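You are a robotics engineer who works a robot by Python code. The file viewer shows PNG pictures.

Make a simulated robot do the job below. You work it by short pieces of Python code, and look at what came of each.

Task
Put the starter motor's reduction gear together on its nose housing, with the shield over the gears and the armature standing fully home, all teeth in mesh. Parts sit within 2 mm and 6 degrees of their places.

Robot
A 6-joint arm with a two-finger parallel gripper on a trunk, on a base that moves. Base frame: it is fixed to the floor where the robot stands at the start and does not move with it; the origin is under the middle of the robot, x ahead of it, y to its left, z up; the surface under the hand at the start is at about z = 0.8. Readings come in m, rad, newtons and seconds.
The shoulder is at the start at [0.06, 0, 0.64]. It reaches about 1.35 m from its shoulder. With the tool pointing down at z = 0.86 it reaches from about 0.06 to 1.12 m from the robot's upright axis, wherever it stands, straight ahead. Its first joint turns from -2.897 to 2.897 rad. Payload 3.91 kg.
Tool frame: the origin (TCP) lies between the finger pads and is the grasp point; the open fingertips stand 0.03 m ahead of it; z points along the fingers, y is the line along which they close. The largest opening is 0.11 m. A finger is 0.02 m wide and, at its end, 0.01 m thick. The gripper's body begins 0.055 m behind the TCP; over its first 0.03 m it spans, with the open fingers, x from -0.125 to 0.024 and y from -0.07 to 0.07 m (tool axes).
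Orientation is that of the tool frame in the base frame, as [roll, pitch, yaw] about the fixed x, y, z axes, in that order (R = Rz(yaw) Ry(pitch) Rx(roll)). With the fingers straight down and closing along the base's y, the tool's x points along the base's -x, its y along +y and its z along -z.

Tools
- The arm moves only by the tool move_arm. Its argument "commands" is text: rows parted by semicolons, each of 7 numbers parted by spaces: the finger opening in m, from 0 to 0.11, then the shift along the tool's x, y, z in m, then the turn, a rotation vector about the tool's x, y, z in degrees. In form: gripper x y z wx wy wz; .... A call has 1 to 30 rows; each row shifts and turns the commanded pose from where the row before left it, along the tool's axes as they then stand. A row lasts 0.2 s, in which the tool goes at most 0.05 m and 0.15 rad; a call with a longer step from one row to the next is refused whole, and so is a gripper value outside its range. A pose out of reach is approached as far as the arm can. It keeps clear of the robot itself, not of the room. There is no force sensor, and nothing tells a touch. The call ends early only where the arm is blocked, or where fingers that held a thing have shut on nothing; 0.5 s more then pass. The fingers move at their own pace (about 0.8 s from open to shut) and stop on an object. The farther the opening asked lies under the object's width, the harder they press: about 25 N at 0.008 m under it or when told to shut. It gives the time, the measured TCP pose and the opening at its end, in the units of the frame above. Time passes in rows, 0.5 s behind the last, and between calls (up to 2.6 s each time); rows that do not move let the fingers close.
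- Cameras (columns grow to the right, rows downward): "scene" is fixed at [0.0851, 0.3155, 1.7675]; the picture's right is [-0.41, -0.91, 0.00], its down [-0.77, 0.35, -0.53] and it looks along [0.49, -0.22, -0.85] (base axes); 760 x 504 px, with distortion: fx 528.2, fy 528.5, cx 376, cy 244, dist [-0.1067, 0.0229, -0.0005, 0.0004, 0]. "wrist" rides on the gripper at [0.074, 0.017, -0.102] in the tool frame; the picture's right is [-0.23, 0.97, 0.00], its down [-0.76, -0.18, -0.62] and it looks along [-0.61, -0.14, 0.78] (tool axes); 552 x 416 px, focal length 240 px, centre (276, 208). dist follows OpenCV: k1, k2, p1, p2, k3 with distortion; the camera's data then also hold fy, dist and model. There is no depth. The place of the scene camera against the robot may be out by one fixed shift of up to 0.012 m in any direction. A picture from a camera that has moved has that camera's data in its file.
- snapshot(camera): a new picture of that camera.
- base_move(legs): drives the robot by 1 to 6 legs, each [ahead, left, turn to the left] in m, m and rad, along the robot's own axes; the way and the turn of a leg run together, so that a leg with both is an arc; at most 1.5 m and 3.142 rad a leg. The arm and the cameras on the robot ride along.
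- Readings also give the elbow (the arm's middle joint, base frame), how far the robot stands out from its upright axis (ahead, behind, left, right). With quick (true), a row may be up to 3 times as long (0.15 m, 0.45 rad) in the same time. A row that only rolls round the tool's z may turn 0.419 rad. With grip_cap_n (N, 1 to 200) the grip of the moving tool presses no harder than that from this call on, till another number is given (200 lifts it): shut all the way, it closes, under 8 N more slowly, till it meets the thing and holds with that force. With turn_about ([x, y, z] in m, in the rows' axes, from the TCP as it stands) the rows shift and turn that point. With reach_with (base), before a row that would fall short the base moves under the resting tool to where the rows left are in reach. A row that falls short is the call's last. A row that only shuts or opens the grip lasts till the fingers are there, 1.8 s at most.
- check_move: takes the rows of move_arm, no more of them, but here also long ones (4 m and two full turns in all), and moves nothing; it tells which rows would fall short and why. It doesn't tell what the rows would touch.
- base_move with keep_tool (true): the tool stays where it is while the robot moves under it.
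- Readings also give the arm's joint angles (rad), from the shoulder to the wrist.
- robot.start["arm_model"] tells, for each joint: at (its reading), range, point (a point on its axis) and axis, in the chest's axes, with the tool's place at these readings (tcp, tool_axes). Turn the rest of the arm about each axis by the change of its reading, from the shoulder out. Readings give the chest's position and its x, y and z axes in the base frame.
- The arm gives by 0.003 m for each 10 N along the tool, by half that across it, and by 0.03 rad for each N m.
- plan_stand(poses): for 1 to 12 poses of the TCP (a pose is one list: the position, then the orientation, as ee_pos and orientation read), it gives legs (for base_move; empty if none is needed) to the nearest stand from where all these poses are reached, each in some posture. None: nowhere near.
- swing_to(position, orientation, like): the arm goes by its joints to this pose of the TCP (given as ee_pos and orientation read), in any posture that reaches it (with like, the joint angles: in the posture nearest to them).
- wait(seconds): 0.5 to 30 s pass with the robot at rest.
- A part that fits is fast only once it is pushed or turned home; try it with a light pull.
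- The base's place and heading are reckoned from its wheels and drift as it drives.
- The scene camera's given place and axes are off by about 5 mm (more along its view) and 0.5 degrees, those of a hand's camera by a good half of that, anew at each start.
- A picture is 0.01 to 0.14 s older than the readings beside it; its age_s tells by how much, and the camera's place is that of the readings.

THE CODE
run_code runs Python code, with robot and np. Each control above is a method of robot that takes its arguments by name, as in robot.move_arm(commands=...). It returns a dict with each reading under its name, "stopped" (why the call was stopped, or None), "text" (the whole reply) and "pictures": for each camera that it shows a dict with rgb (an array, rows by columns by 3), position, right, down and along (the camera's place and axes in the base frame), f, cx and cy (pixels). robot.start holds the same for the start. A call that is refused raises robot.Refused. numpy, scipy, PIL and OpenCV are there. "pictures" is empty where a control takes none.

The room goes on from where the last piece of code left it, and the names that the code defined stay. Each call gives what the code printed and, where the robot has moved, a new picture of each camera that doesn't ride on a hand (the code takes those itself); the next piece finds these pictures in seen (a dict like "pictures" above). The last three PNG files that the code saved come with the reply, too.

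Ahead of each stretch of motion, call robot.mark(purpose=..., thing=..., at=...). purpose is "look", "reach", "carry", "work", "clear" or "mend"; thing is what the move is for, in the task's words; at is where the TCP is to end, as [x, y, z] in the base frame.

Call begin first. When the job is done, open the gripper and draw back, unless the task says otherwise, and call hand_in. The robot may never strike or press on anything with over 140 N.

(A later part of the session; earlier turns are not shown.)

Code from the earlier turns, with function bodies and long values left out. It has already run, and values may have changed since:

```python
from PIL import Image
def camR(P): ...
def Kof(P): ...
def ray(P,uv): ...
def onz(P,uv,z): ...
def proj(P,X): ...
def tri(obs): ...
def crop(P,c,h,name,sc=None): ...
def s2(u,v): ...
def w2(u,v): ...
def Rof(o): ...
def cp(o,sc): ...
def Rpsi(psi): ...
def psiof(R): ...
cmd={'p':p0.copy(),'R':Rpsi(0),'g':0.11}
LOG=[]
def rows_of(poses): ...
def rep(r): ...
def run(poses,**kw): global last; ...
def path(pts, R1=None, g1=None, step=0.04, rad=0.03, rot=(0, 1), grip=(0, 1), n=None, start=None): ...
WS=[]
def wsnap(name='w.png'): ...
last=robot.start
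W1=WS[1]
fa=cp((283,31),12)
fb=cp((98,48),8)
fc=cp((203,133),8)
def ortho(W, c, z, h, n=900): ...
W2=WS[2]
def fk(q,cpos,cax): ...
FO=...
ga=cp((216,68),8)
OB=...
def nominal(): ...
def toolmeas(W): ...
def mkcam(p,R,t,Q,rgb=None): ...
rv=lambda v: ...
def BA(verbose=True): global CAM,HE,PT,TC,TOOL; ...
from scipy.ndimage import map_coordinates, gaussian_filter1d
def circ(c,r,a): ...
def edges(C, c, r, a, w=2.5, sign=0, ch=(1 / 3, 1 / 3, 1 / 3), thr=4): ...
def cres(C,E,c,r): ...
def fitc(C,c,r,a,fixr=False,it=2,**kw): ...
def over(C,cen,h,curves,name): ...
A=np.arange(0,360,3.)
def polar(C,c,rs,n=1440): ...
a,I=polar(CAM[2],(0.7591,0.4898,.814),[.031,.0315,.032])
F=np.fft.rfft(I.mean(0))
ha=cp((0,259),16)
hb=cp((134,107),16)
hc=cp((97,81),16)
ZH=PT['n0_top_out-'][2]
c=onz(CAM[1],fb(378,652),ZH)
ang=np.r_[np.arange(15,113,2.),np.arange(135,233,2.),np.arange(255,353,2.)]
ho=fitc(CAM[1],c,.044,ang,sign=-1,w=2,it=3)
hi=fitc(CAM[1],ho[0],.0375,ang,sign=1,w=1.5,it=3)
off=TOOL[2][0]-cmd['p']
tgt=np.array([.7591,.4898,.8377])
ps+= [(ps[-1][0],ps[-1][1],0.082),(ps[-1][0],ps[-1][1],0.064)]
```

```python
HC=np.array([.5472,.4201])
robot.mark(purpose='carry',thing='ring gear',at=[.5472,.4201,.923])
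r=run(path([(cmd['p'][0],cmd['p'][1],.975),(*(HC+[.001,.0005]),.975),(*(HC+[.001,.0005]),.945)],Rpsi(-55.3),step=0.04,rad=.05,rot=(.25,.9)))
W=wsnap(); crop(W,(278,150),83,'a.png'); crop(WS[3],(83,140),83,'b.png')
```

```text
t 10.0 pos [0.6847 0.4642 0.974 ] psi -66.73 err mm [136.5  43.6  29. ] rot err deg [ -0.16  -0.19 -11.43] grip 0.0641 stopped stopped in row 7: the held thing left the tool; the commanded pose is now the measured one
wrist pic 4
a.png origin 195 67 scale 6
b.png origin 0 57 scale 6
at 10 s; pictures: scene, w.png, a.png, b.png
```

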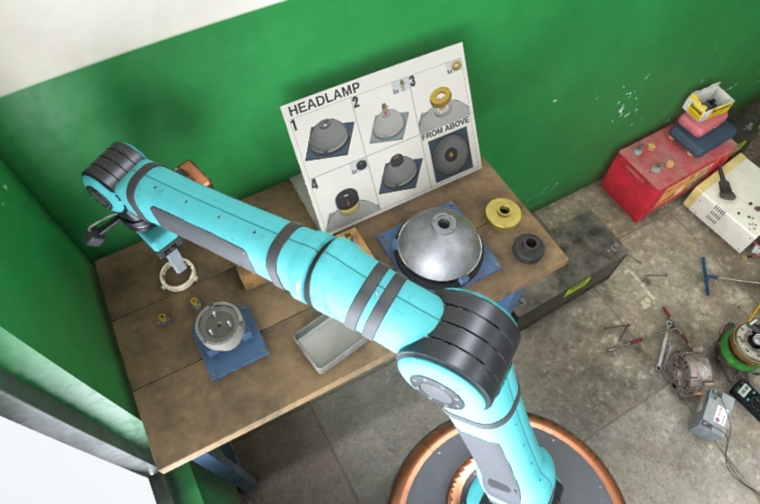

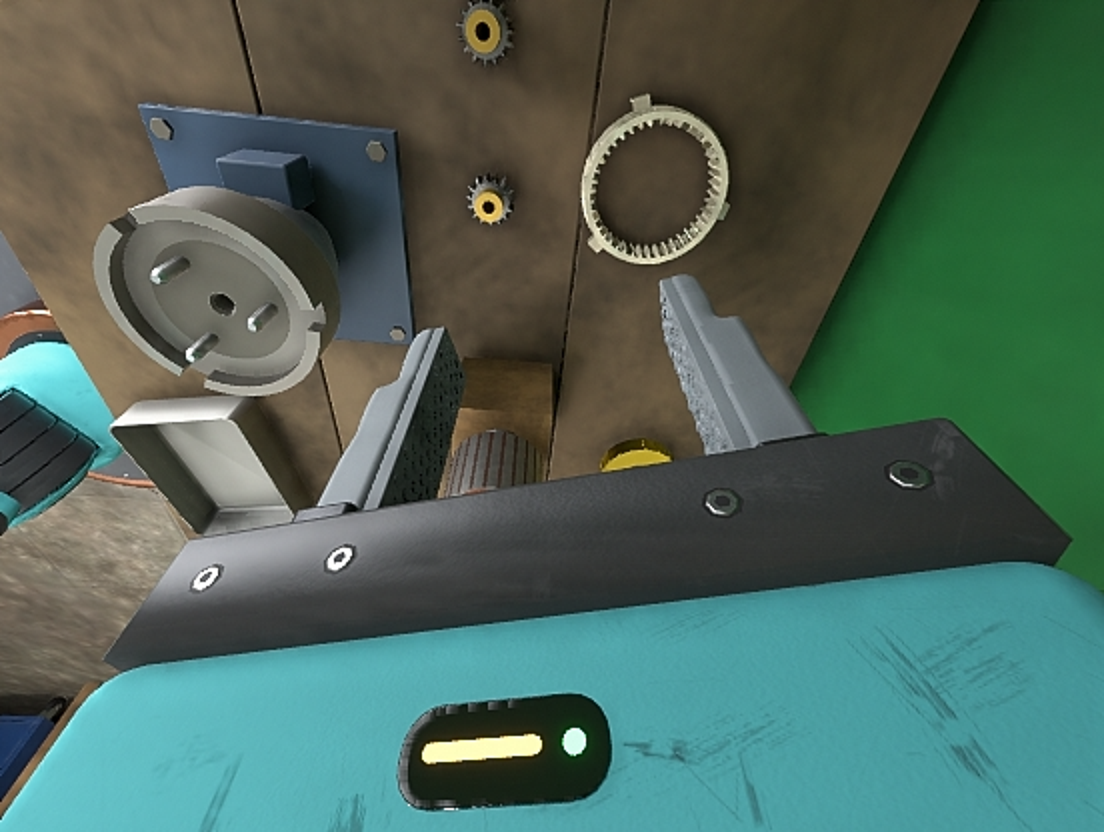

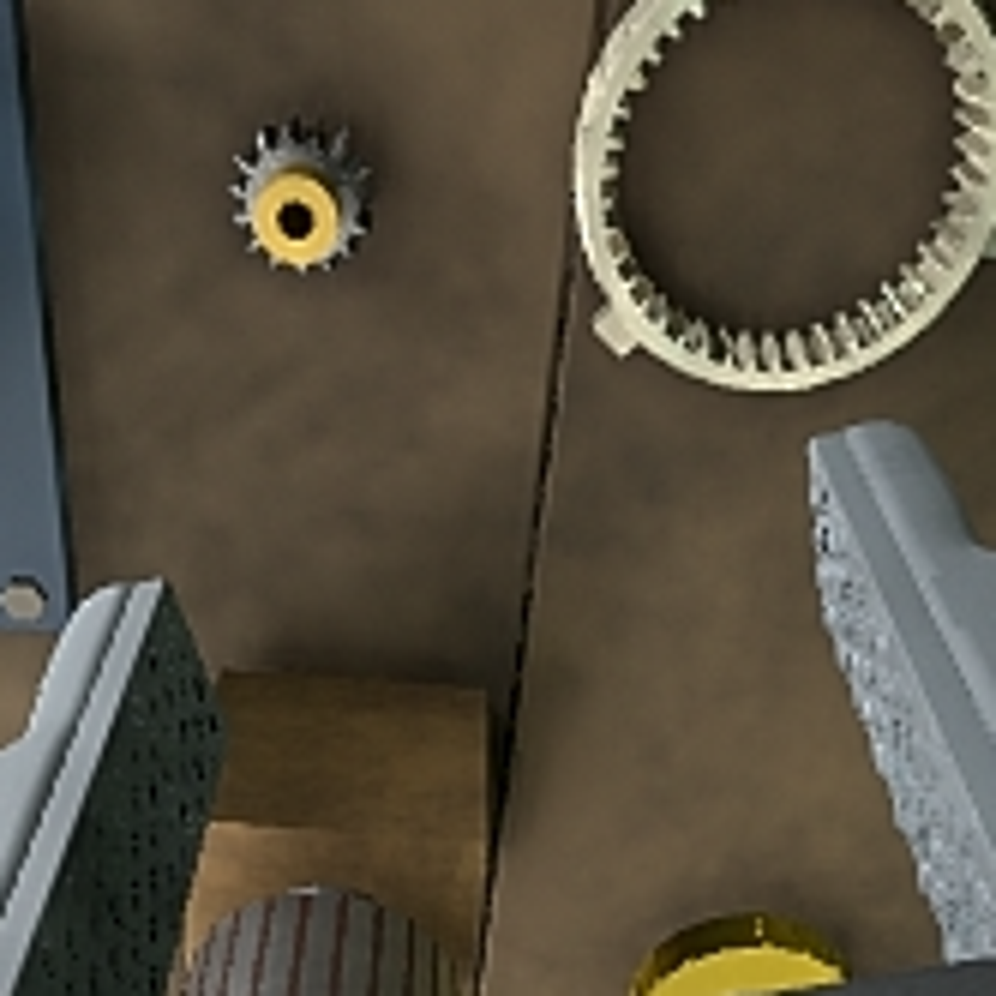

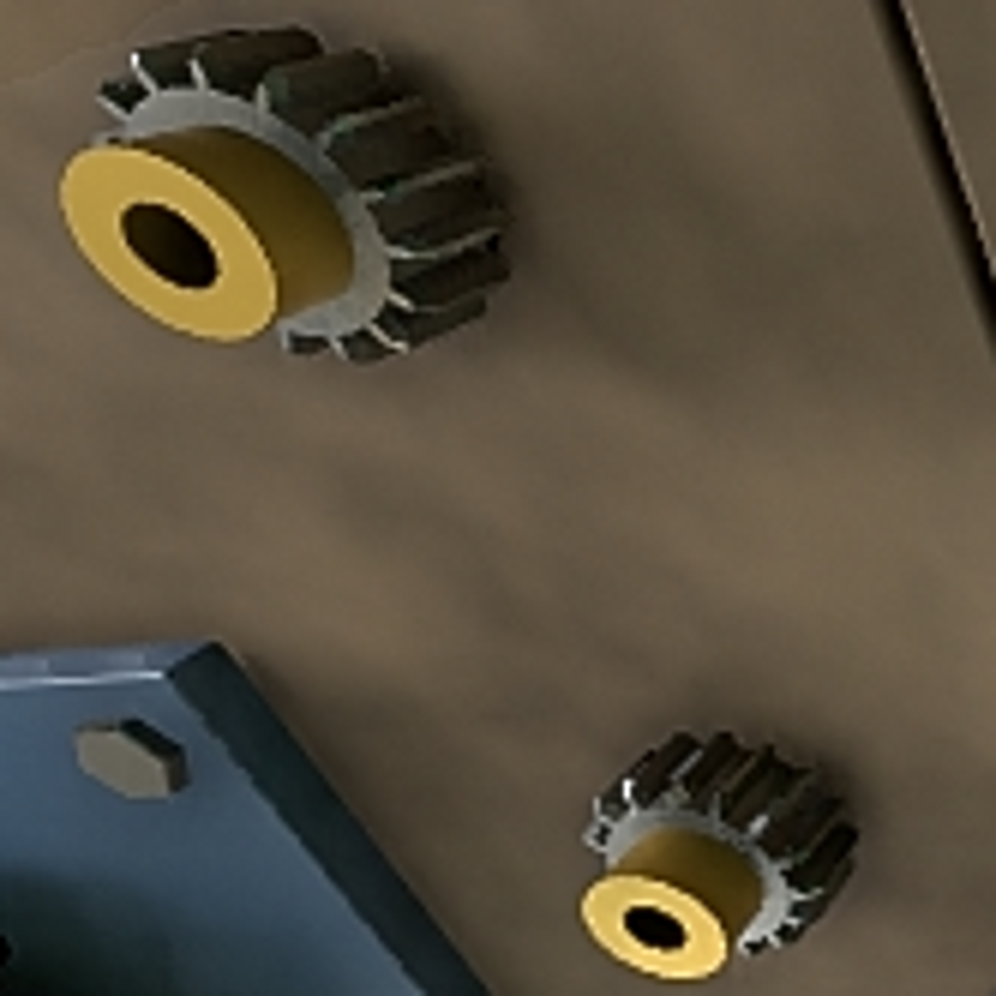

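```python
def resync(r): cmd['p']=np.array(r['ee_pos']);cmd['R']=Rof(r['orientation'])
resync(last);print(last['text'])
crop(WS[3],(278,155),83,'a.png')
ims=[np.vstack([np.array(crop(W,(218,183),25,None,10)),np.array(crop(W,(338,155),25,None,10))]) for W in WS[3:5]]
Image.fromarray(np.hstack(ims)).save('b.png')
crop(WS[4],(126,124),83,'c.png')
```

```text
clock: 10.0
ee_pos: [0.6847, 0.4642, 0.974]
orientation: [3.14, 0.004, 1.977]
gripper_width: 0.0641
joint angles: [-0.641, 0.307, 0.0, 1.363, -0.003, 1.466, 1.805]
elbow: [0.2386, 0.1327, 1.1913]
joints allow a turn about the tool's z of: [1.047, -4.712]
robot x, y, heading: [0.0, -0.0019, 0.001]
stands out: [0.781, 0.305, 0.563, 0.305]
chest position: [0.0624, 0.0008, 0.6403]
chest axes: [[1.0, -0.0001, -0.0039], [0.0001, 1.0, -0.0022], [0.0039, 0.0022, 1.0]]
stopped in row 7: the held thing left the tool; the commanded pose is now the measured one
a.png origin 195 72 scale 6
c.png origin 43 41 scale 6
at 10 s; pictures: a.png, b.png, c.png
```

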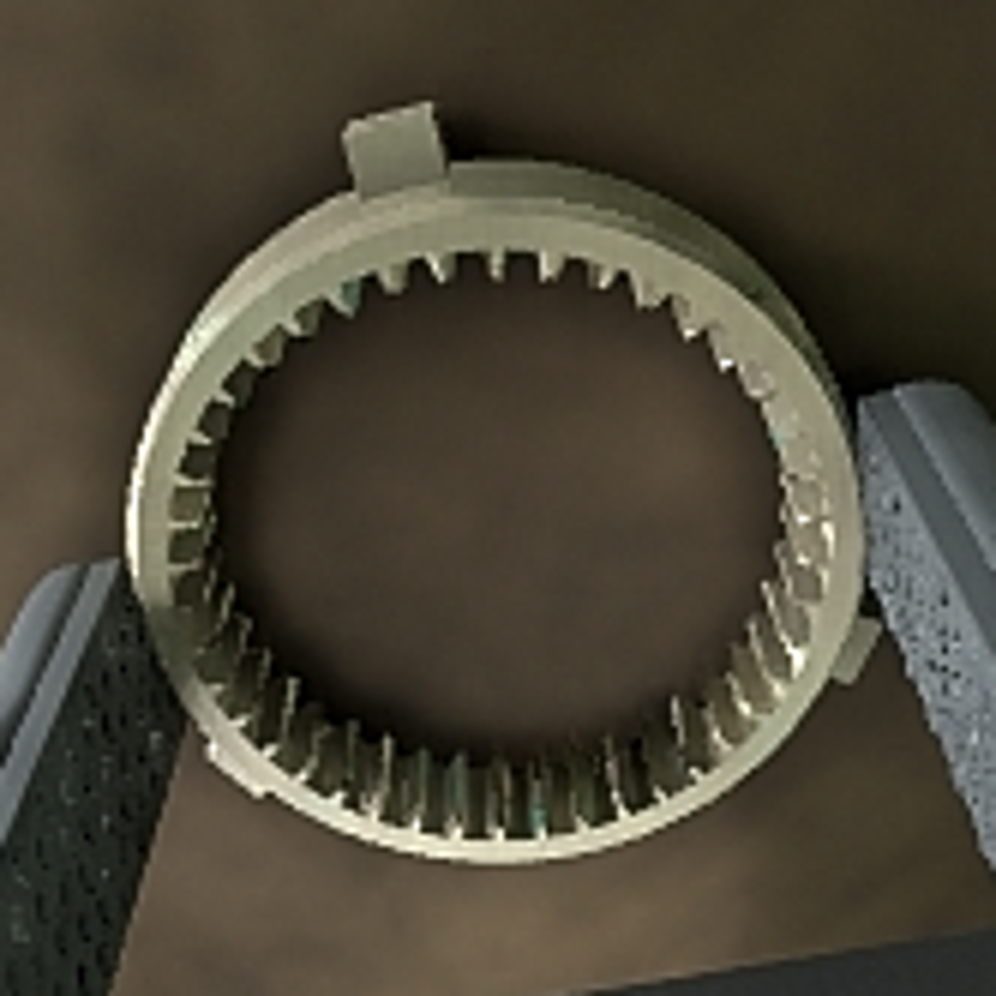

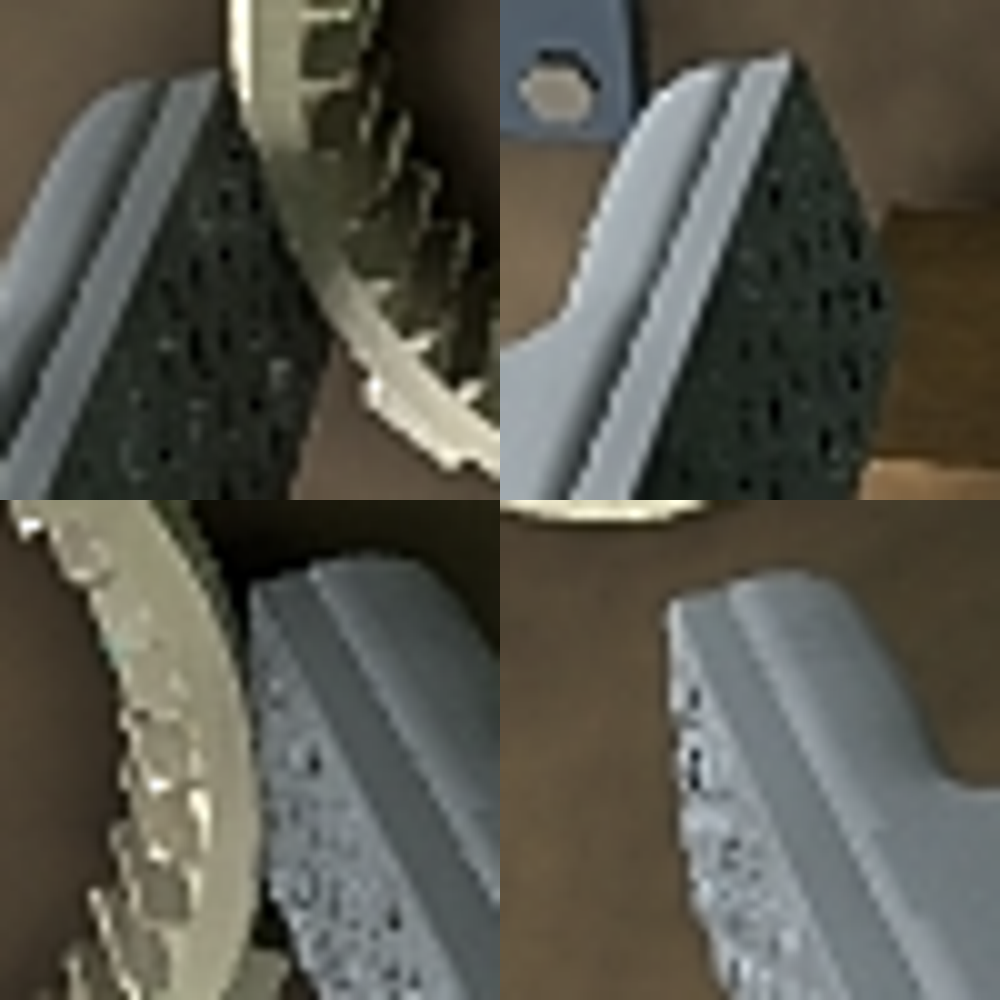

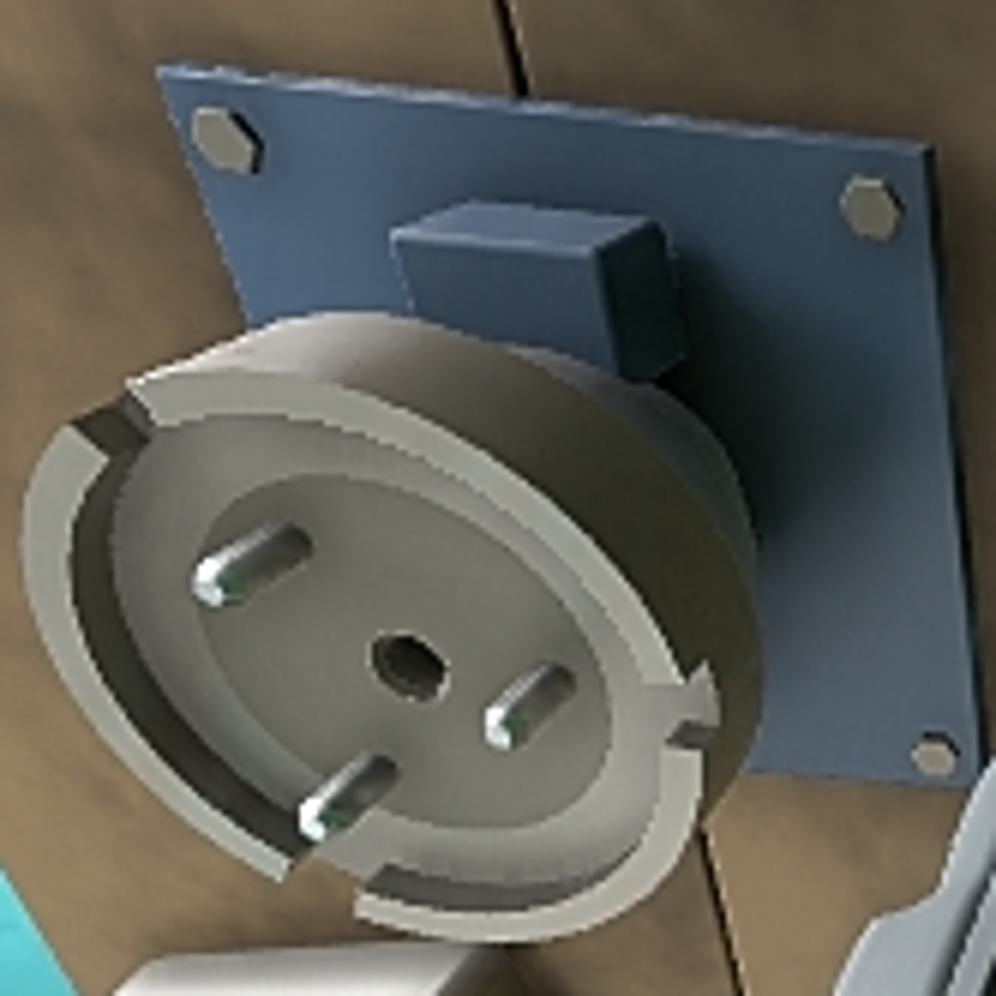

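```python
k3=cp((0,57),6);k4=cp((43,41),6);k4a=cp((195,67),6);fl=cp((193,158),10);fr=cp((313,130),10)
FO+=[(3,1,-1,fl(222,68)),(3,1,1,fr(248,84)),(3,-1,1,fr(268,390)),(4,1,-1,fl(292,50)),(4,-1,-1,fl(399,298)),(4,1,1,fr(165,104)),(4,-1,1,fr(190,405))]
def add(i,d):
    for k,v in d.items(): OB.setdefault(k,{})[i]=np.array(v,float)
add(3,{'p1':k3(169,245),'p2':k3(655,927),'scrA':k3(123,762),'plA':k3(166,677)})
add(4,{'p2':k4a(295,219),'p1':w2(482,31),'scrA':k4(867,209),'scrB':k4(932,758),'scrC':k4(222,140),'plA':k4(921,147),'hole':k4(409,667),
 'n0_fl_out+':k4(706,657),'n0_fl_out-':k4(720,725),'n0_top_out-':k4(701,750),'n0_top_in-':k4(664,743),'n1_top_out-':k4(125,381),'n1_top_in-':k4(155,428),'n1_top_out+':k4(68,422),'n1_top_in+':k4(108,460),'n2_top_out-':k4(283,883),'n2_top_out+':k4(355,917),'blkA':k4a(223,668),'blkB':k4a(487,690),'blkAt':k4a(205,822)})
add(1,{'scrC':fb(176,153),'hole':hb(205,330),'n1_top_out-':hc(335,205),'n1_top_in-':hc(375,275),'n1_top_out+':hc(220,282),'n1_top_in+':hc(290,345),'n2_top_out-':fb(272,862),'n2_top_out+':hb(108,845),'blkA':fc(260,157),'blkB':fc(545,161),'blkAt':fc(218,288)})
s=BA(); n=9+6*len(WS); print(np.round(s.fun[n:n+2*len(FO)].reshape(-1,2)*.5,1).tolist())
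```

```text
cost 92.16713774871633 92 HE [-3.0243 -1.4727  0.9553 -5.8697 -0.1539 -4.2416 -0.2249  0.4359 -0.0691] sd [0.5865 0.3645 1.0408 2.2684 2.1093 1.4291 0.1081 0.3008 0.6791]
p3 [0.6127 0.2702 0.8218] [[0.0, -0.1], [0.2, 0.1]]
shield [0.7856 0.2797 0.8128] [[0.0, 0.1], [-0.1, -0.0]]
p1 [0.6417 0.5297 0.8204] [[-0.2, 0.0], [0.2, -0.0], [-0.0, 0.2], [0.0, -0.2]]
p2 [0.6509 0.4611 0.8207] [[-0.2, -0.1], [0.1, -0.2], [0.1, 0.3], [-0.0, -0.1]]
scrA [0.5925 0.4736 0.8089] [[-0.1, 0.2], [0.0, 0.2], [-0.0, -0.1], [0.1, -0.2]]
scrB [0.6012 0.3714 0.8092] [[-0.1, 0.3], [-0.1, -0.1], [0.2, -0.0]]
plA [0.601  0.483  0.8065] [[-0.0, 0.2], [-0.1, -0.2], [-0.1, -0.3], [0.2, 0.8]]
lugA1 [0.7454 0.5291 0.8037] [[0.3, 0.5], [-0.2, -0.2]]
lugA2 [0.7538 0.5316 0.8033] [[-0.2, -0.3], [0.1, 0.1]]
lugB1 [0.8022 0.4817 0.8069] [[0.1, 0.1], [-0.1, -0.0]]
lugB2 [0.7991 0.4743 0.808 ] [[-0.4, -0.2], [0.2, 0.1]]
lugC1 [0.7268 0.4629 0.8066] [[0.4, 0.4], [-0.2, -0.2]]
lugC2 [0.733  0.4567 0.8071] [[-0.1, -0.1], [0.0, 0.0]]
n0_fl_out+ [0.589  0.4287 0.8842] [[-0.1, 0.1], [-0.0, 0.0], [0.1, -0.1]]
n0_fl_out- [0.5898 0.4181 0.8843] [[-0.4, -0.2], [0.2, 0.3], [0.1, -0.2]]
n0_top_out- [0.5899 0.4182 0.8924] [[0.3, -0.0], [0.0, 0.0], [-0.2, -0.0]]
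n0_top_in- [0.5848 0.4181 0.8922] [[0.2, -0.2], [-0.0, -0.1], [-0.1, 0.2]]
scrC [0.491  0.4649 0.8084] [[-0.0, -0.1], [0.1, 0.2]]
hole [0.546  0.4186 0.8829] [[-0.0, -0.0], [0.0, 0.0]]
n1_top_out- [0.5281 0.458  0.893 ] [[0.2, 0.4], [-0.3, -0.6]]
n1_top_in- [0.5298 0.453  0.8932] [[-0.0, -0.1], [0.1, 0.1]]
n1_top_out+ [0.5176 0.4507 0.8908] [[0.0, 0.1], [-0.1, -0.1]]
n1_top_in+ [0.5225 0.4477 0.893 ] [[-0.0, -0.0], [0.0, 0.0]]
n2_top_out- [0.524  0.3827 0.892 ] [[-0.1, -0.1], [0.1, 0.1]]
n2_top_out+ [0.5346 0.3794 0.8939] [[0.0, 0.0], [-0.0, -0.0]]
blkA [0.6426 0.3551 0.7976] [[-0.0, 0.0], [0.0, -0.0]]
blkB [0.7017 0.3646 0.8044] [[0.2, -0.1], [-0.3, 0.1]]
blkAt [0.6466 0.3592 0.8582] [[-0.8, 0.1], [2.4, -0.1]]
[[-0.09  0.03  0.02  0.1   0.16  0.17]
 [ 0.03 -0.27 -0.03 -0.88  0.03  0.26]
 [ 0.54  0.36 -0.46  0.34 -0.3  -0.  ]
 [-0.35 -0.02  0.43  0.08  0.31 -0.2 ]
 [-0.06 -0.08  0.03  0.08 -0.16 -0.02]]
[[-0.7, -0.5], [-0.2, -0.1], [-0.3, 0.5], [-0.6, 0.0], [0.1, -0.2], [0.1, 0.6], [-0.0, 0.2], [-0.2, -0.4], [-0.1, -0.3], [-0.2, 0.7], [0.0, -0.0], [0.2, 0.1], [0.5, -0.3], [-0.1, 0.3], [-0.0, -0.7], [0.4, 0.0], [0.3, 1.1], [0.2, -0.0], [0.5, -0.8]]
at 10 s; pictures: none, as the robot has not moved
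```

```python
del OB['blkAt']
for z in (.809,.811,.813):
    for i in (1,2,3):
        c=onz(CAM[i],{1:fa(497,510),2:ga(490,580),3:cp((195,72),6)(497,580)}[i],z)
        print(z,i,fitc(CAM[i],c,.037,np.arange(-170,40,2.),sign=-1,w=3,it=3))
print(TOOL[3][0])
Image.fromarray(ortho(CAM[3],(.7598,.489),.811,.05,1000)).save('a.png')
c=onz(CAM[4],w2(657,190),.811); rg=fitc(CAM[4],c,.037,np.arange(-130,50,2.),sign=-1,w=3,it=3);print(rg)
Image.fromarray(ortho(CAM[4],rg[0],.811,.05,1000)).save('b.png')
crop(WS[4],(328,90),50,'c.png')
```

```text
0.809 1 (array([0.7603, 0.4886, 0.809 ]), np.float64(0.03738), 100, np.float64(0.139))
0.809 2 (array([0.76  , 0.4877, 0.809 ]), np.float64(0.03761), 105, np.float64(0.097))
0.809 3 (array([0.7592, 0.4872, 0.809 ]), np.float64(0.03724), 105, np.float64(0.091))
0.811 1 (array([0.7599, 0.4889, 0.811 ]), np.float64(0.03718), 100, np.float64(0.138))
0.811 2 (array([0.76  , 0.4886, 0.811 ]), np.float64(0.03719), 105, np.float64(0.099))
0.811 3 (array([0.7591, 0.4883, 0.811 ]), np.float64(0.03667), 105, np.float64(0.089))
0.813 1 (array([0.7596, 0.4893, 0.813 ]), np.float64(0.03695), 100, np.float64(0.138))
0.813 2 (array([0.76  , 0.4895, 0.813 ]), np.float64(0.03676), 105, np.float64(0.096))
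0.813 3 (array([0.7591, 0.4895, 0.813 ]), np.float64(0.0361), 105, np.float64(0.089))
[0.7592 0.4894 0.8383]
(array([0.7337, 0.4799, 0.811 ]), np.float64(0.03691), 89, np.float64(0.104))
c.png origin 278 40 scale 10
at 10 s; pictures: a.png, b.png, c.png
```

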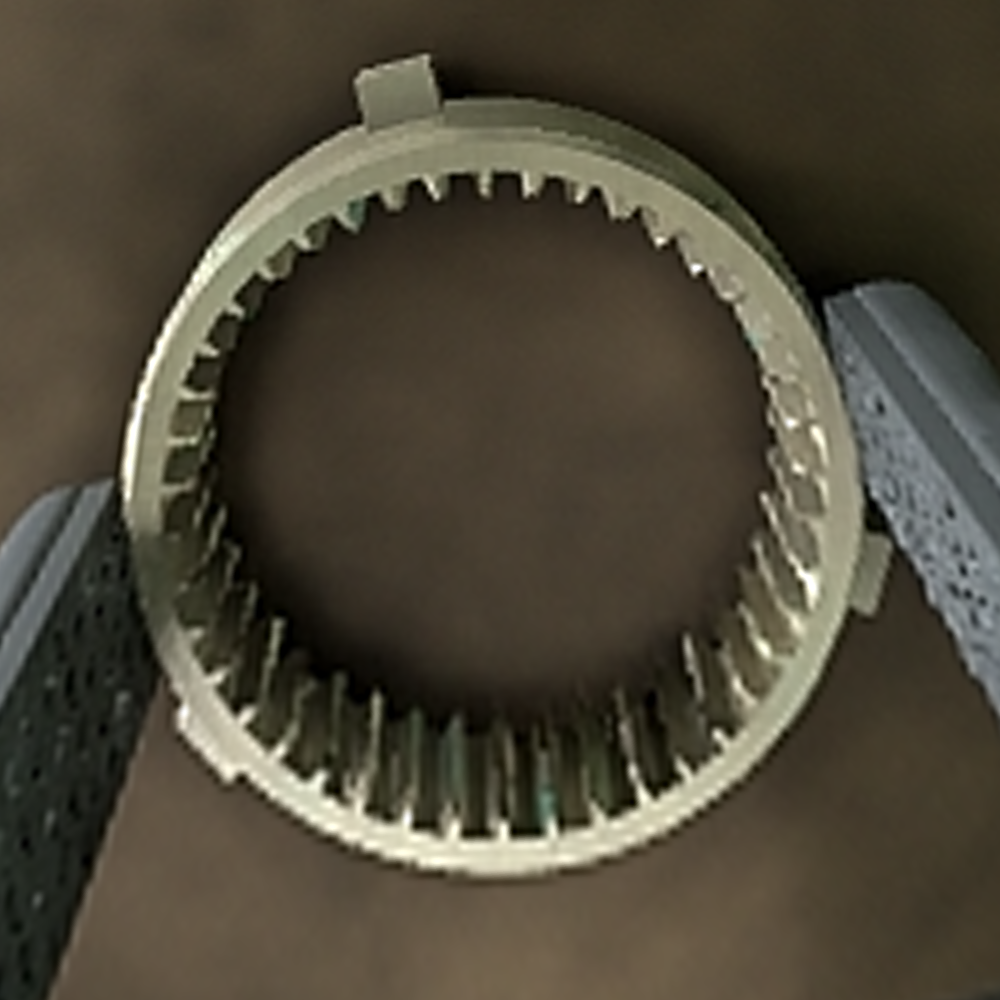

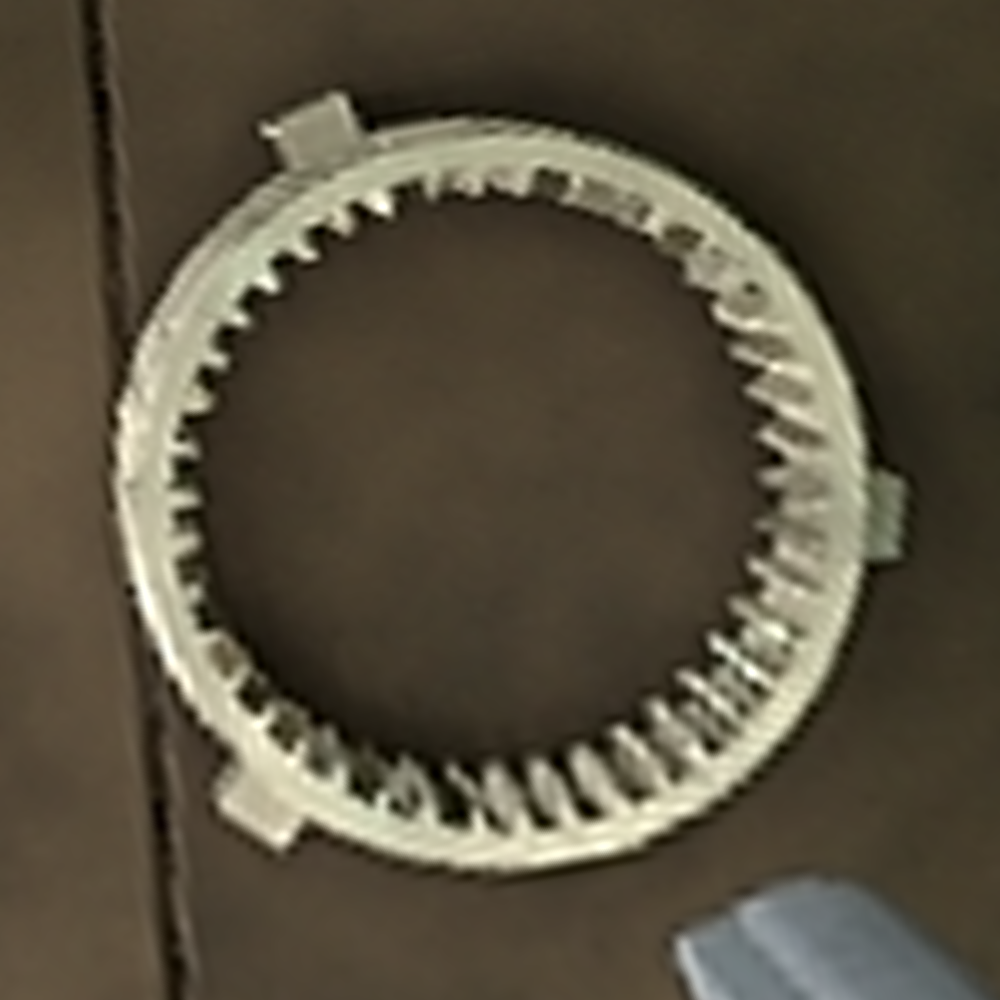

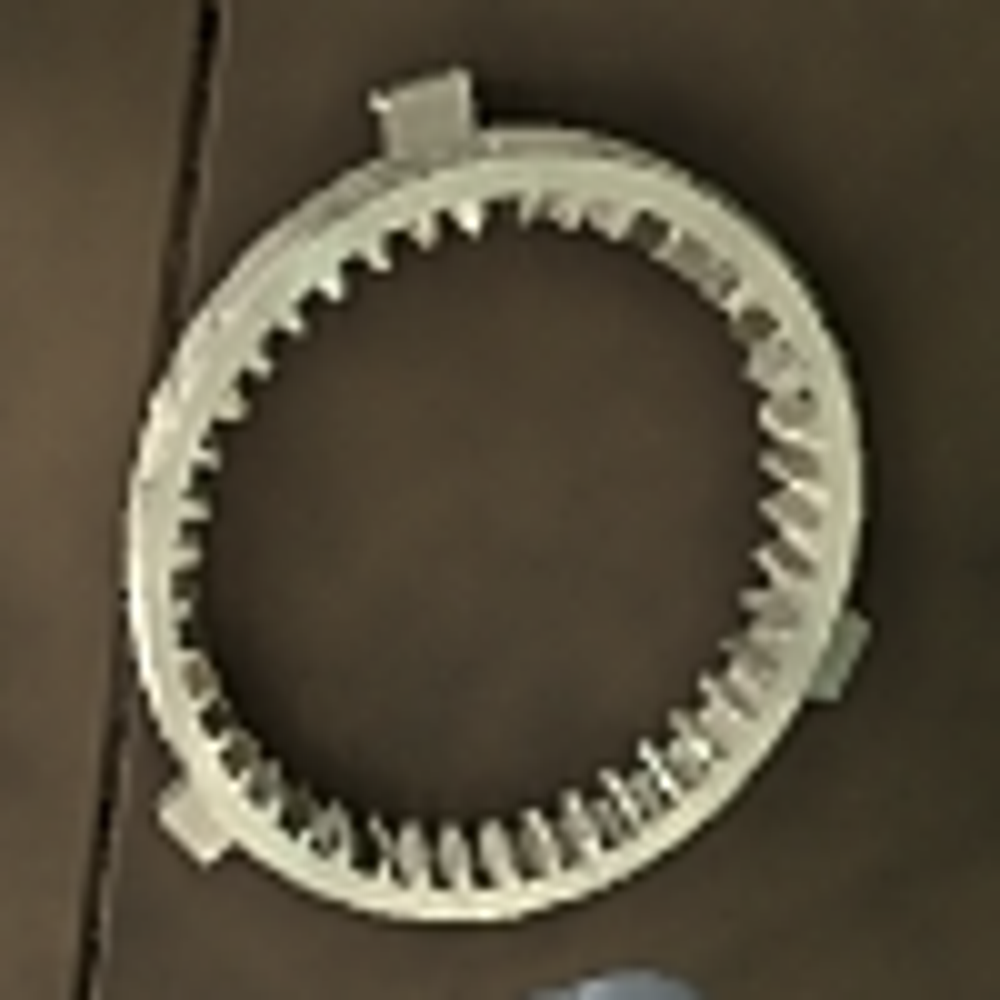

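```python
k=cp((278,40),10)
L=onz(CAM[4],[k(370,95),k(465,65),k(873,625),k(835,703),k(155,815),k(208,868)],.805); d=L-rg[0]
an=np.degrees(np.arctan2(d[:,1],d[:,0])).reshape(3,2).mean(1); print(an,L.mean(0))
ph=np.mean(an-[120,0,-120]); psi=ph-60; print(ph,psi)
tgt=np.array([.7337,.4799,.8335])
robot.mark(purpose='mend',thing='ring gear',at=tgt.tolist())
r=run(path([tgt+[0,0,.06],tgt],Rpsi(psi),0.09,step=0.035,rot=(0,.6),grip=(0,.4)))
W=wsnap(); crop(W,(100,140),100,'a.png')
```

```text
[ 116.0513   -4.4673 -124.5497] [0.7336 0.48   0.805 ]
-4.321906758718819 -64.32190675871882
t 11.7 pos [0.7329 0.48   0.8325] psi -64.38 err mm [-0.8  0.1 -1. ] rot err deg [ 0.07 -0.01 -0.06] grip 0.09 stopped None
wrist pic 5
a.png origin 0 40 scale 5
at 12 s; pictures: scene, w.png, a.png
```

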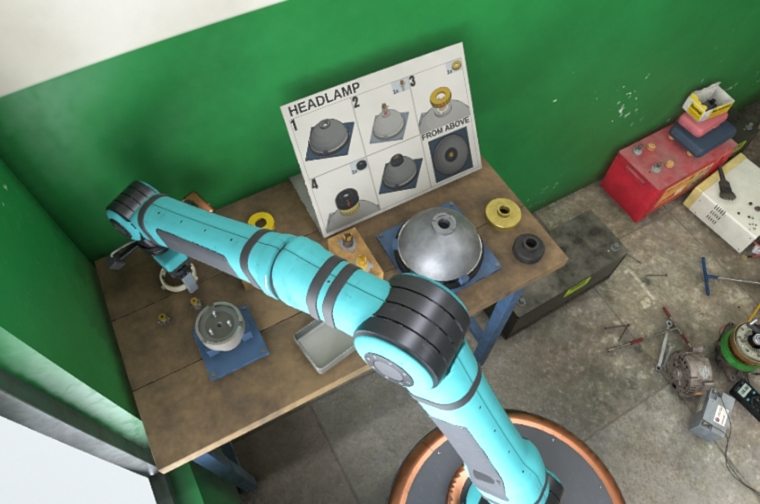

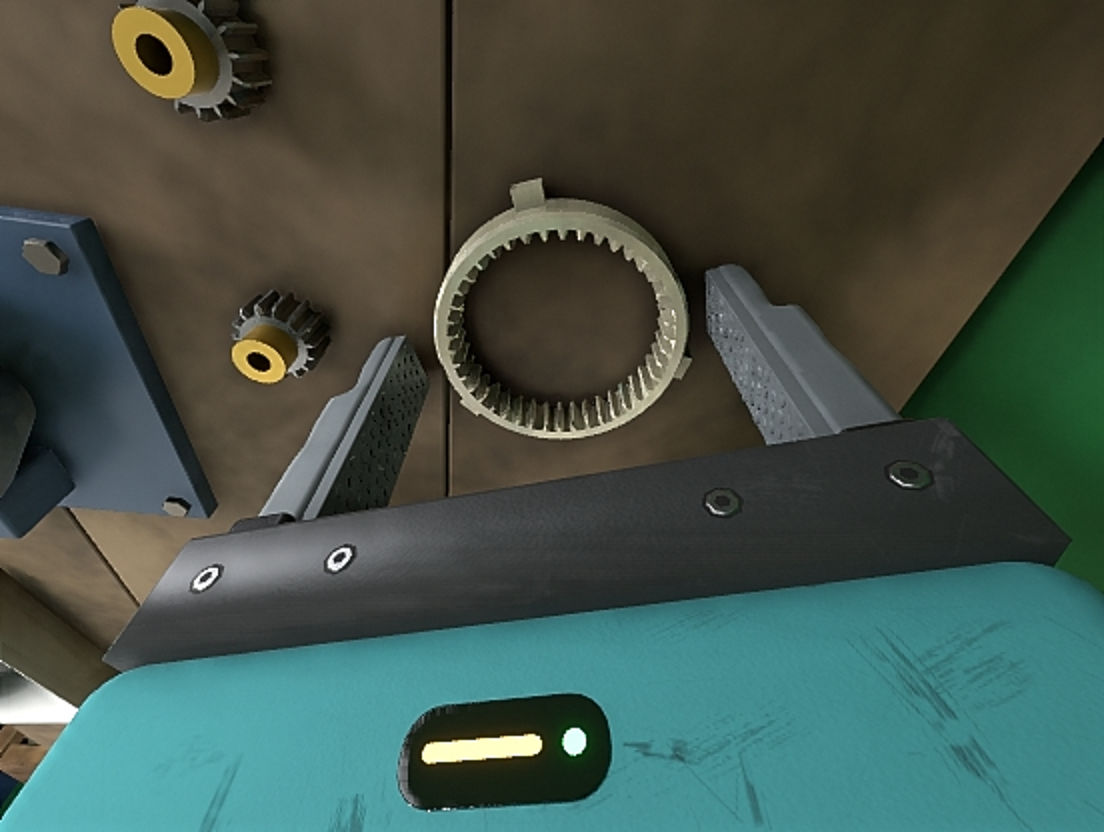

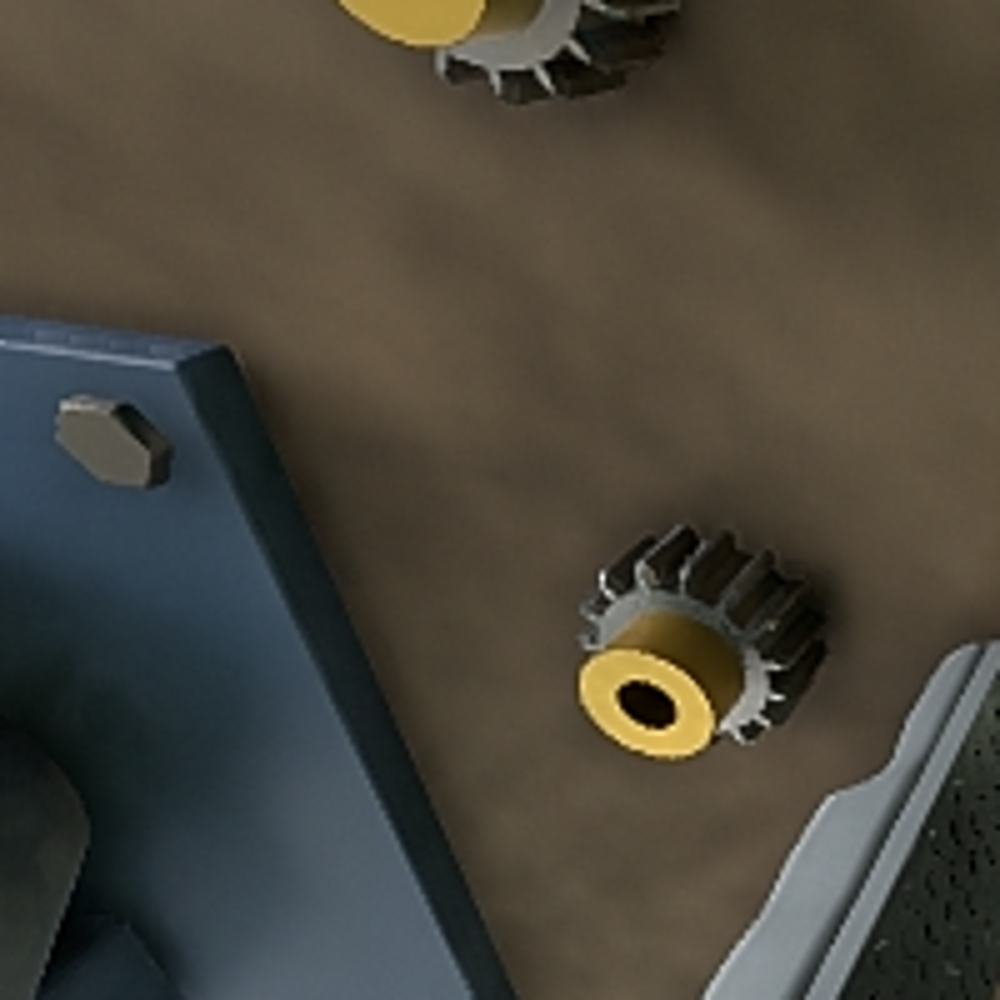

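```python
k5=cp((0,40),5)
add(5,{'p1':w2(153,54),'p2':k5(646,704),'scrA':k5(104,449),'plA':k5(177,368),'scrB':w2(174,508)})
def refine_hubs():
    for k in ('p1','p2','p3'):
        for i in OB[k]:
            c=onz(CAM[i],OB[k][i],PT[k][2]); f_=fitc(CAM[i],c,.0029,np.arange(0,360,8.),sign=1,w=1.5,ch=(.5,.5,0))
            OB[k][i]=proj(CAM[i],f_[0]); print(k,i,f_)
s=BA(False); refine_hubs(); s=BA(False); print(s.x[:9]*1e3,PT['p1'],PT['p2'],PT['n0_top_out-'],PT['n0_fl_out-'])
def tcam(i): return dict(TC,rgb=WS[i]['rgb'])
for z in (.02,.022,.024):
    C=tcam(5); print(fitc(C,onz(C,w2(562,338),z),.037,np.arange(85,275,2.),sign=-1,w=3,it=4))
print(onz(CAM[5],k5(228,345),.798),PT['plA'],TOOL[5][0])
```

```text
p1 1 (array([0.6417, 0.5296, 0.8199]), np.float64(0.00302), 45, np.float64(0.104))
p1 2 (array([0.6415, 0.5297, 0.8199]), np.float64(0.00311), 45, np.float64(0.053))
p1 3 (array([0.6417, 0.5299, 0.8199]), np.float64(0.00315), 45, np.float64(0.042))
p1 4 (array([0.6418, 0.5297, 0.8199]), np.float64(0.00307), 45, np.float64(0.052))
p1 5 (array([0.6418, 0.5299, 0.8199]), np.float64(0.00317), 45, np.float64(0.038))
p2 1 (array([0.6508, 0.461 , 0.82  ]), np.float64(0.00288), 45, np.float64(0.133))
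p2 2 (array([0.6506, 0.4608, 0.82  ]), np.float64(0.00304), 45, np.float64(0.049))
p2 3 (array([0.6507, 0.4611, 0.82  ]), np.float64(0.00308), 45, np.float64(0.03))
p2 4 (array([0.6509, 0.4609, 0.82  ]), np.float64(0.00302), 45, np.float64(0.089))
p2 5 (array([0.6508, 0.4612, 0.82  ]), np.float64(0.00313), 45, np.float64(0.063))
p3 0 (array([0.6125, 0.27  , 0.8217]), np.float64(0.00285), 45, np.float64(0.055))
p3 1 (array([0.6123, 0.2702, 0.8217]), np.float64(0.00255), 45, np.float64(0.158))
[-3.1494 -1.3633  0.9294 -4.9777 -0.3424 -3.9656 -0.2217  0.4588 -0.0682] [0.6417 0.5298 0.8199] [0.6508 0.4611 0.8201] [0.5897 0.4182 0.8919] [0.5897 0.418  0.8838]
(array([0.001 , 0.0016, 0.02  ]), np.float64(0.03607), 95, np.float64(0.085))
(array([-0.0002,  0.0013,  0.022 ]), np.float64(0.03667), 95, np.float64(0.087))
(array([-0.0013,  0.0011,  0.024 ]), np.float64(0.03726), 95, np.float64(0.088))
[0.6005 0.4831 0.798 ] [0.6009 0.4831 0.8058] [0.7324 0.4797 0.8332]
at 12 s; pictures: none, as the robot has not moved
```

```python
def run(poses,**kw):
    global last
    r=robot.move_arm(commands=rows_of(poses),**kw)
    cmd['p'],cmd['R'],cmd['g']=np.array(poses[-1][0],float),poses[-1][1],poses[-1][2]
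    rep(r); last=r
    if r['stopped']: resync(r)
    LOG.append((dict(cmd),{k:v for k,v in r.items() if k!='pictures'})); return r
ZH=.8919
for i in (1,4): 
    ho=fitc(CAM[i],(*HC,ZH),.0427,ang,sign=-1,w=2,it=3);hi=fitc(CAM[i],ho[0],.0375,ang,sign=1,w=1.5,it=3);print(ho,hi)
HC=hi[0][:2]
robot.mark(purpose='reach',thing='ring gear',at=tgt.tolist())
p=cmd['p']+cmd['R']@[0,.0013,0]
r=run([(p,cmd['R'],.082),(p,cmd['R'],.060)])
if r['gripper_width']>.068:
    robot.mark(purpose='carry',thing='ring gear',at=[*HC.tolist(),.923])
    r=run(path([(p[0],p[1],.972),(*(HC+[.0005,0]),.972),(*(HC+[.0005,0]),.942)],Rpsi(-55.0),step=0.035,rad=.05,rot=(.25,.9)))
W=wsnap(); crop(W,(278,150),83,'a.png')
```

```text
(array([0.5468, 0.4193, 0.8919]), np.float64(0.04296), 143, np.float64(0.12)) (array([0.5469, 0.4194, 0.8919]), np.float64(0.03749), 147, np.float64(0.13))
(array([0.5469, 0.4194, 0.8919]), np.float64(0.04302), 142, np.float64(0.121)) (array([0.5469, 0.4196, 0.8919]), np.float64(0.0375), 147, np.float64(0.115))
t 12.5 pos [0.7344 0.4819 0.8336] psi -64.43 err mm [-0.5  1.4  0.1] rot err deg [ 0.09  0.08 -0.11] grip 0.0734 stopped None
t 15.4 pos [0.5451 0.4201 0.9416] psi -55.10 err mm [-2.3  0.5 -0.4] rot err deg [ 0.12  0.13 -0.1 ] grip 0.0734 stopped None
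wrist pic 6
a.png origin 195 67 scale 6
at 15 s; pictures: scene, w.png, a.png
```

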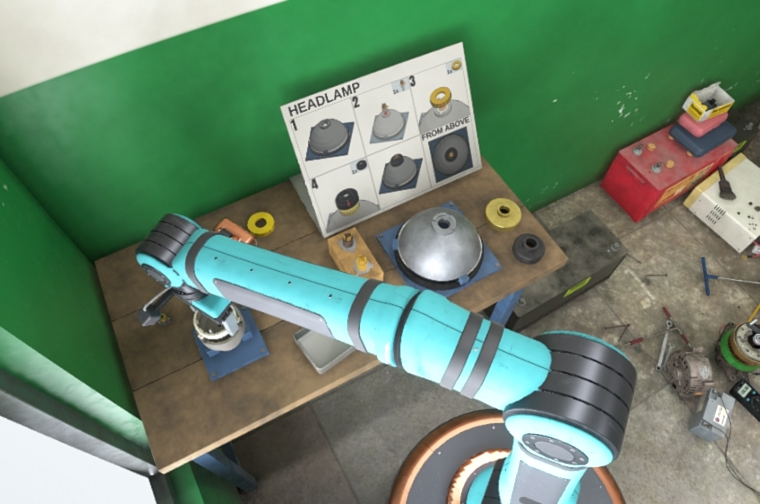

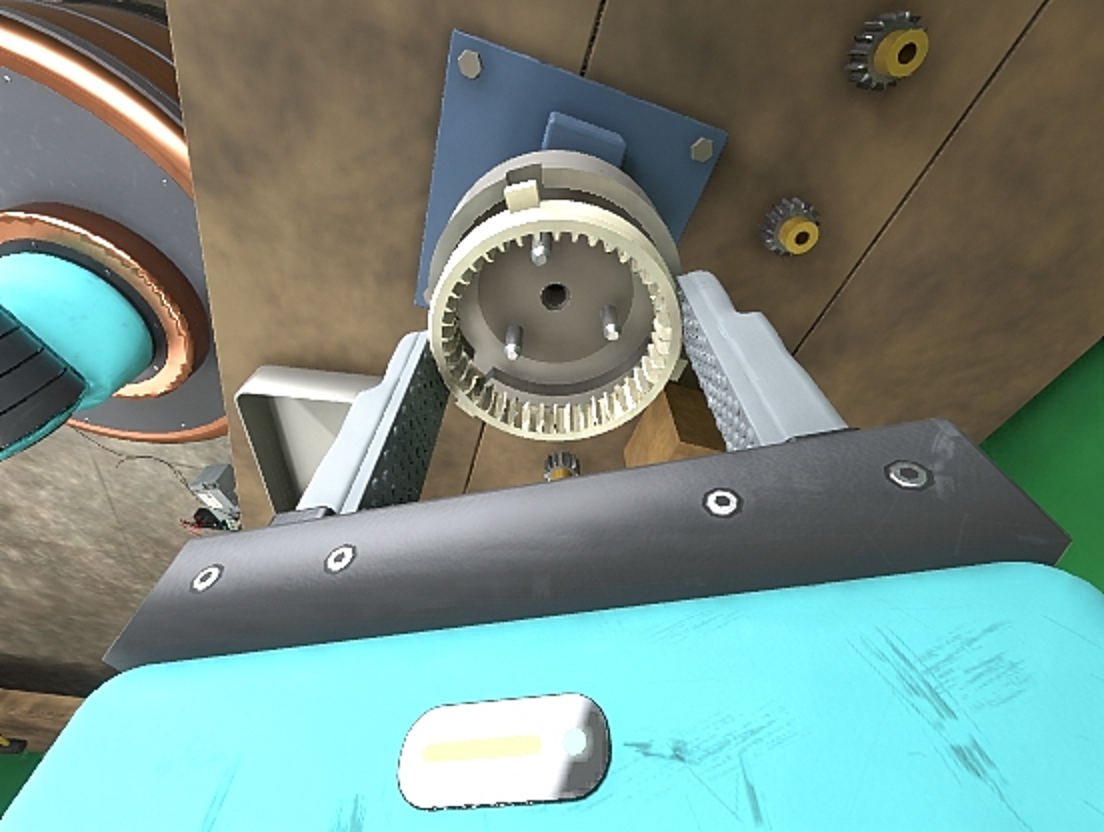

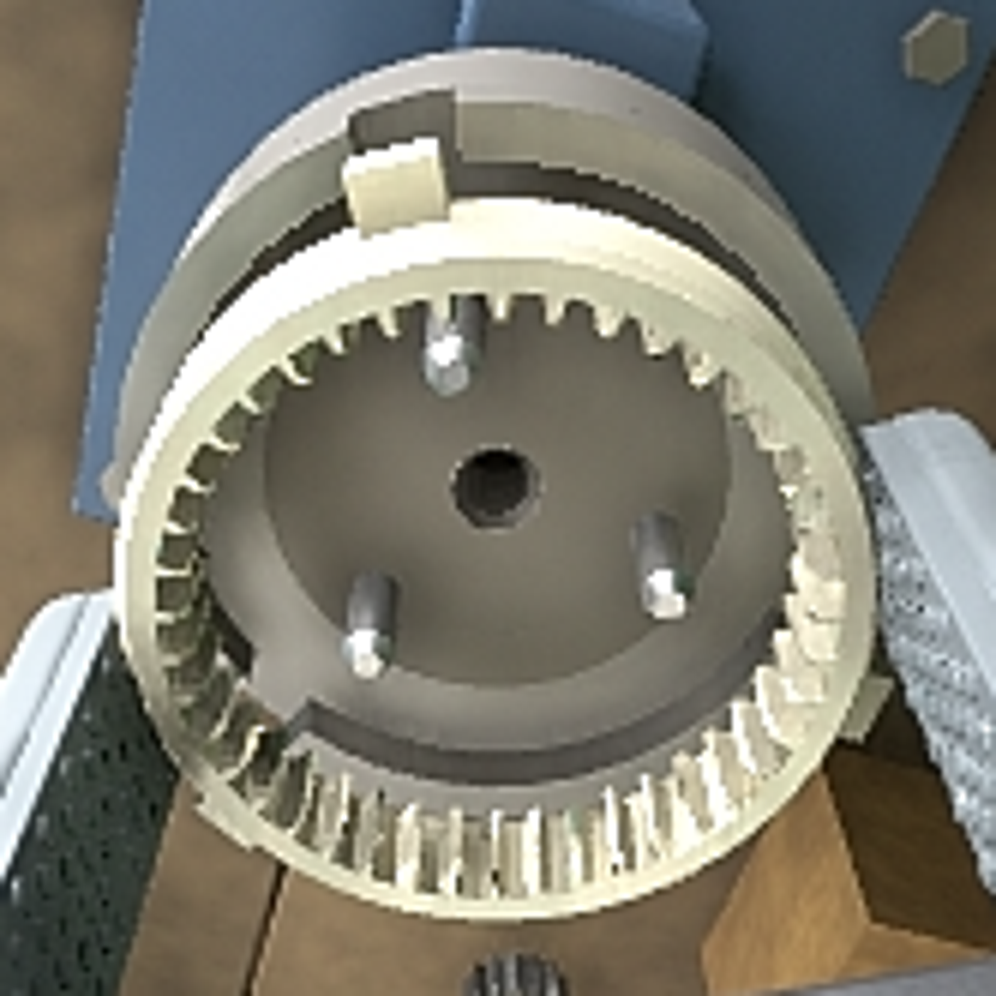

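```python
k=cp((195,67),6)
add(6,{'p1':w2(907,53),'p2':w2(802,238),'scrA':k(939,52),'scrC':w2(469,65),'hole':k(495,488),'n1_top_out-':k(455,101),'n1_top_in-':k(460,160),'n1_top_out+':k(347,131),'blkAt':k(872,925),
 'pin0':k(667,603),'pin1':k(449,378),'pin2':k(366,663)})
add(4,{'pin0':k4(494,735),'pin1':k4(203,590),'pin2':k4(309,828),'blkAt':k4a(205,822)}); del OB['blkAt'][4]; add(1,{'blkAt':fc(218,288)})
def refine_hubs(ks=('p1','p2','p3')):
    for k in ks:
        for i in OB[k]:
            c=onz(CAM[i],OB[k][i],PT[k][2]); f_=fitc(CAM[i],c,.003,np.arange(0,360,8.),sign=1,w=1.5,ch=(.5,.5,0))
            OB[k][i]=proj(CAM[i],f_[0])
s=BA(False);refine_hubs()
for i,a_ in ((1,A),(4,A),(6,np.arange(175,430,3.))):
    f_=fitc(CAM[i],(*HC,.8839),.0272,a_,sign=1,w=2,thr=2,it=3);print(f_); add(i,{'disc':proj(CAM[i],f_[0])})
s=BA(False); print(2*s.cost,len(s.fun)-len(s.x),s.x[:9]*1e3); print(np.round(s.x[9:9+6*len(WS)].reshape(-1,6)*1e3,2))
for k_ in ('disc','hole','pin0','pin1','pin2','p1','p2','p3','n0_top_out-','n0_fl_out-','n1_top_in-','blkAt'): print(k_,PT[k_],[np.round(proj(CAM[i],PT[k_])-uv,1).tolist() for i,uv in OB[k_].items()])
ZH=PT['n0_top_out-'][2]
print(fitc(CAM[6],(*HC,ZH),.0375,np.r_[np.arange(70,114,2.),np.arange(136,165,2.),np.arange(258,345,2.)],sign=1,w=2,it=3))
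C=tcam(6)
for z in (.021,.022,.023): print(fitc(C,onz(C,w2(556,338),z),.037,np.arange(85,275,2.),sign=-1,w=3,it=4))
for z in (.033,.035): print(fitc(C,(0,0,z),.0368,np.r_[np.arange(-50,-10,2.),np.arange(10,60,2.)],sign=-1,w=3,it=4,fixr=True))
L=onz(C,[k(341,160),k(439,137),k(895,678),k(862,743),k(192,802),k(250,852)],.028);print(L.mean(0)); d=L-L.mean(0)
print(np.degrees(np.arctan2(d[:,1],d[:,0])).reshape(3,2).mean(1),np.hypot(d[:,0],d[:,1]))
p,R=TOOL[6];print(p,psiof(R),R.T@(PT['disc']-p))
```

```text
(array([0.5465, 0.4192, 0.8839]), np.float64(0.02739), 117, np.float64(0.123))
(array([0.5466, 0.4194, 0.8839]), np.float64(0.02744), 117, np.float64(0.103))
(array([0.5455, 0.4192, 0.8839]), np.float64(0.02738), 80, np.float64(0.093))
83.68117701241708 124 [-3.13   -1.3924  0.7975 -4.8693 -0.3772 -3.9399 -0.2243  0.4448 -0.0605]
[[-0.08  0.02  0.02  0.09  0.14  0.15]
 [-0.08 -0.29  0.12 -1.1   0.06 -0.09]
 [ 0.62  0.51 -0.75  0.32 -0.41 -0.19]
 [-0.15  0.18  0.11  0.02  0.19 -0.35]
 [-0.17  0.02 -0.1  -0.01 -0.14  0.09]
 [-0.21 -0.29  0.44  0.1   0.17  0.5 ]
 [ 0.18 -0.1   0.02  0.3   0.01 -0.1 ]]
disc [0.5458 0.4186 0.8825] [[-0.0, -0.0], [0.0, 0.0], [0.0, -0.0]]
hole [0.5456 0.4186 0.8824] [[-0.1, -0.0], [0.1, -0.0], [-0.0, 0.0]]
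pin0 [0.5657 0.4205 0.8996] [[0.0, -0.1], [0.0, 0.1]]
pin1 [0.5338 0.4355 0.8999] [[0.0, -0.3], [0.0, 0.4]]
pin2 [0.5369 0.4005 0.9   ] [[-0.0, 0.1], [-0.0, -0.1]]
p1 [0.6415 0.5298 0.8196] [[-0.1, -0.2], [0.2, -0.2], [0.1, 0.1], [-0.2, -0.2], [-0.1, 0.1], [0.1, 0.2]]
p2 [0.6506 0.461  0.8199] [[-0.1, -0.0], [0.1, -0.2], [0.1, 0.1], [-0.2, -0.1], [-0.0, 0.1], [0.0, 0.0]]
p3 [0.6124 0.2701 0.8217] [[0.0, -0.1], [0.2, 0.1]]
n0_top_out- [0.5895 0.4181 0.8918] [[0.3, -0.0], [0.0, 0.0], [-0.2, -0.0]]
n0_fl_out- [0.5895 0.418  0.8837] [[-0.3, -0.2], [0.2, 0.3], [0.0, -0.2]]
n1_top_in- [0.5281 0.4525 0.8909] [[0.0, -0.4], [-0.1, 0.0], [-0.0, 0.3]]
blkAt [0.6422 0.3563 0.8548] [[0.1, -0.1], [-0.0, 0.2]]
(array([0.5456, 0.4193, 0.8918]), np.float64(0.03757), 79, np.float64(0.101))
(array([ 0.    , -0.0001,  0.021 ]), np.float64(0.03651), 94, np.float64(0.093))
(array([-0.0006, -0.0003,  0.022 ]), np.float64(0.03681), 94, np.float64(0.099))
(array([-0.0011, -0.0004,  0.023 ]), np.float64(0.0371), 94, np.float64(0.096))
(array([0.001, 0.   , 0.033]), np.float64(0.0368), 45, np.float64(0.042))
(array([ 0.0006, -0.0002,  0.035 ]), np.float64(0.0368), 45, np.float64(0.101))
[0.0005 0.0002 0.028 ]
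[   0.6274  120.882  -119.8284] [0.0436 0.0436 0.0428 0.0433 0.0428 0.0435]
[0.5454 0.4199 0.9411] -55.12730326486982 [-0.0015 -0.0004  0.0586]
at 15 s; pictures: none, as the robot has not moved
```

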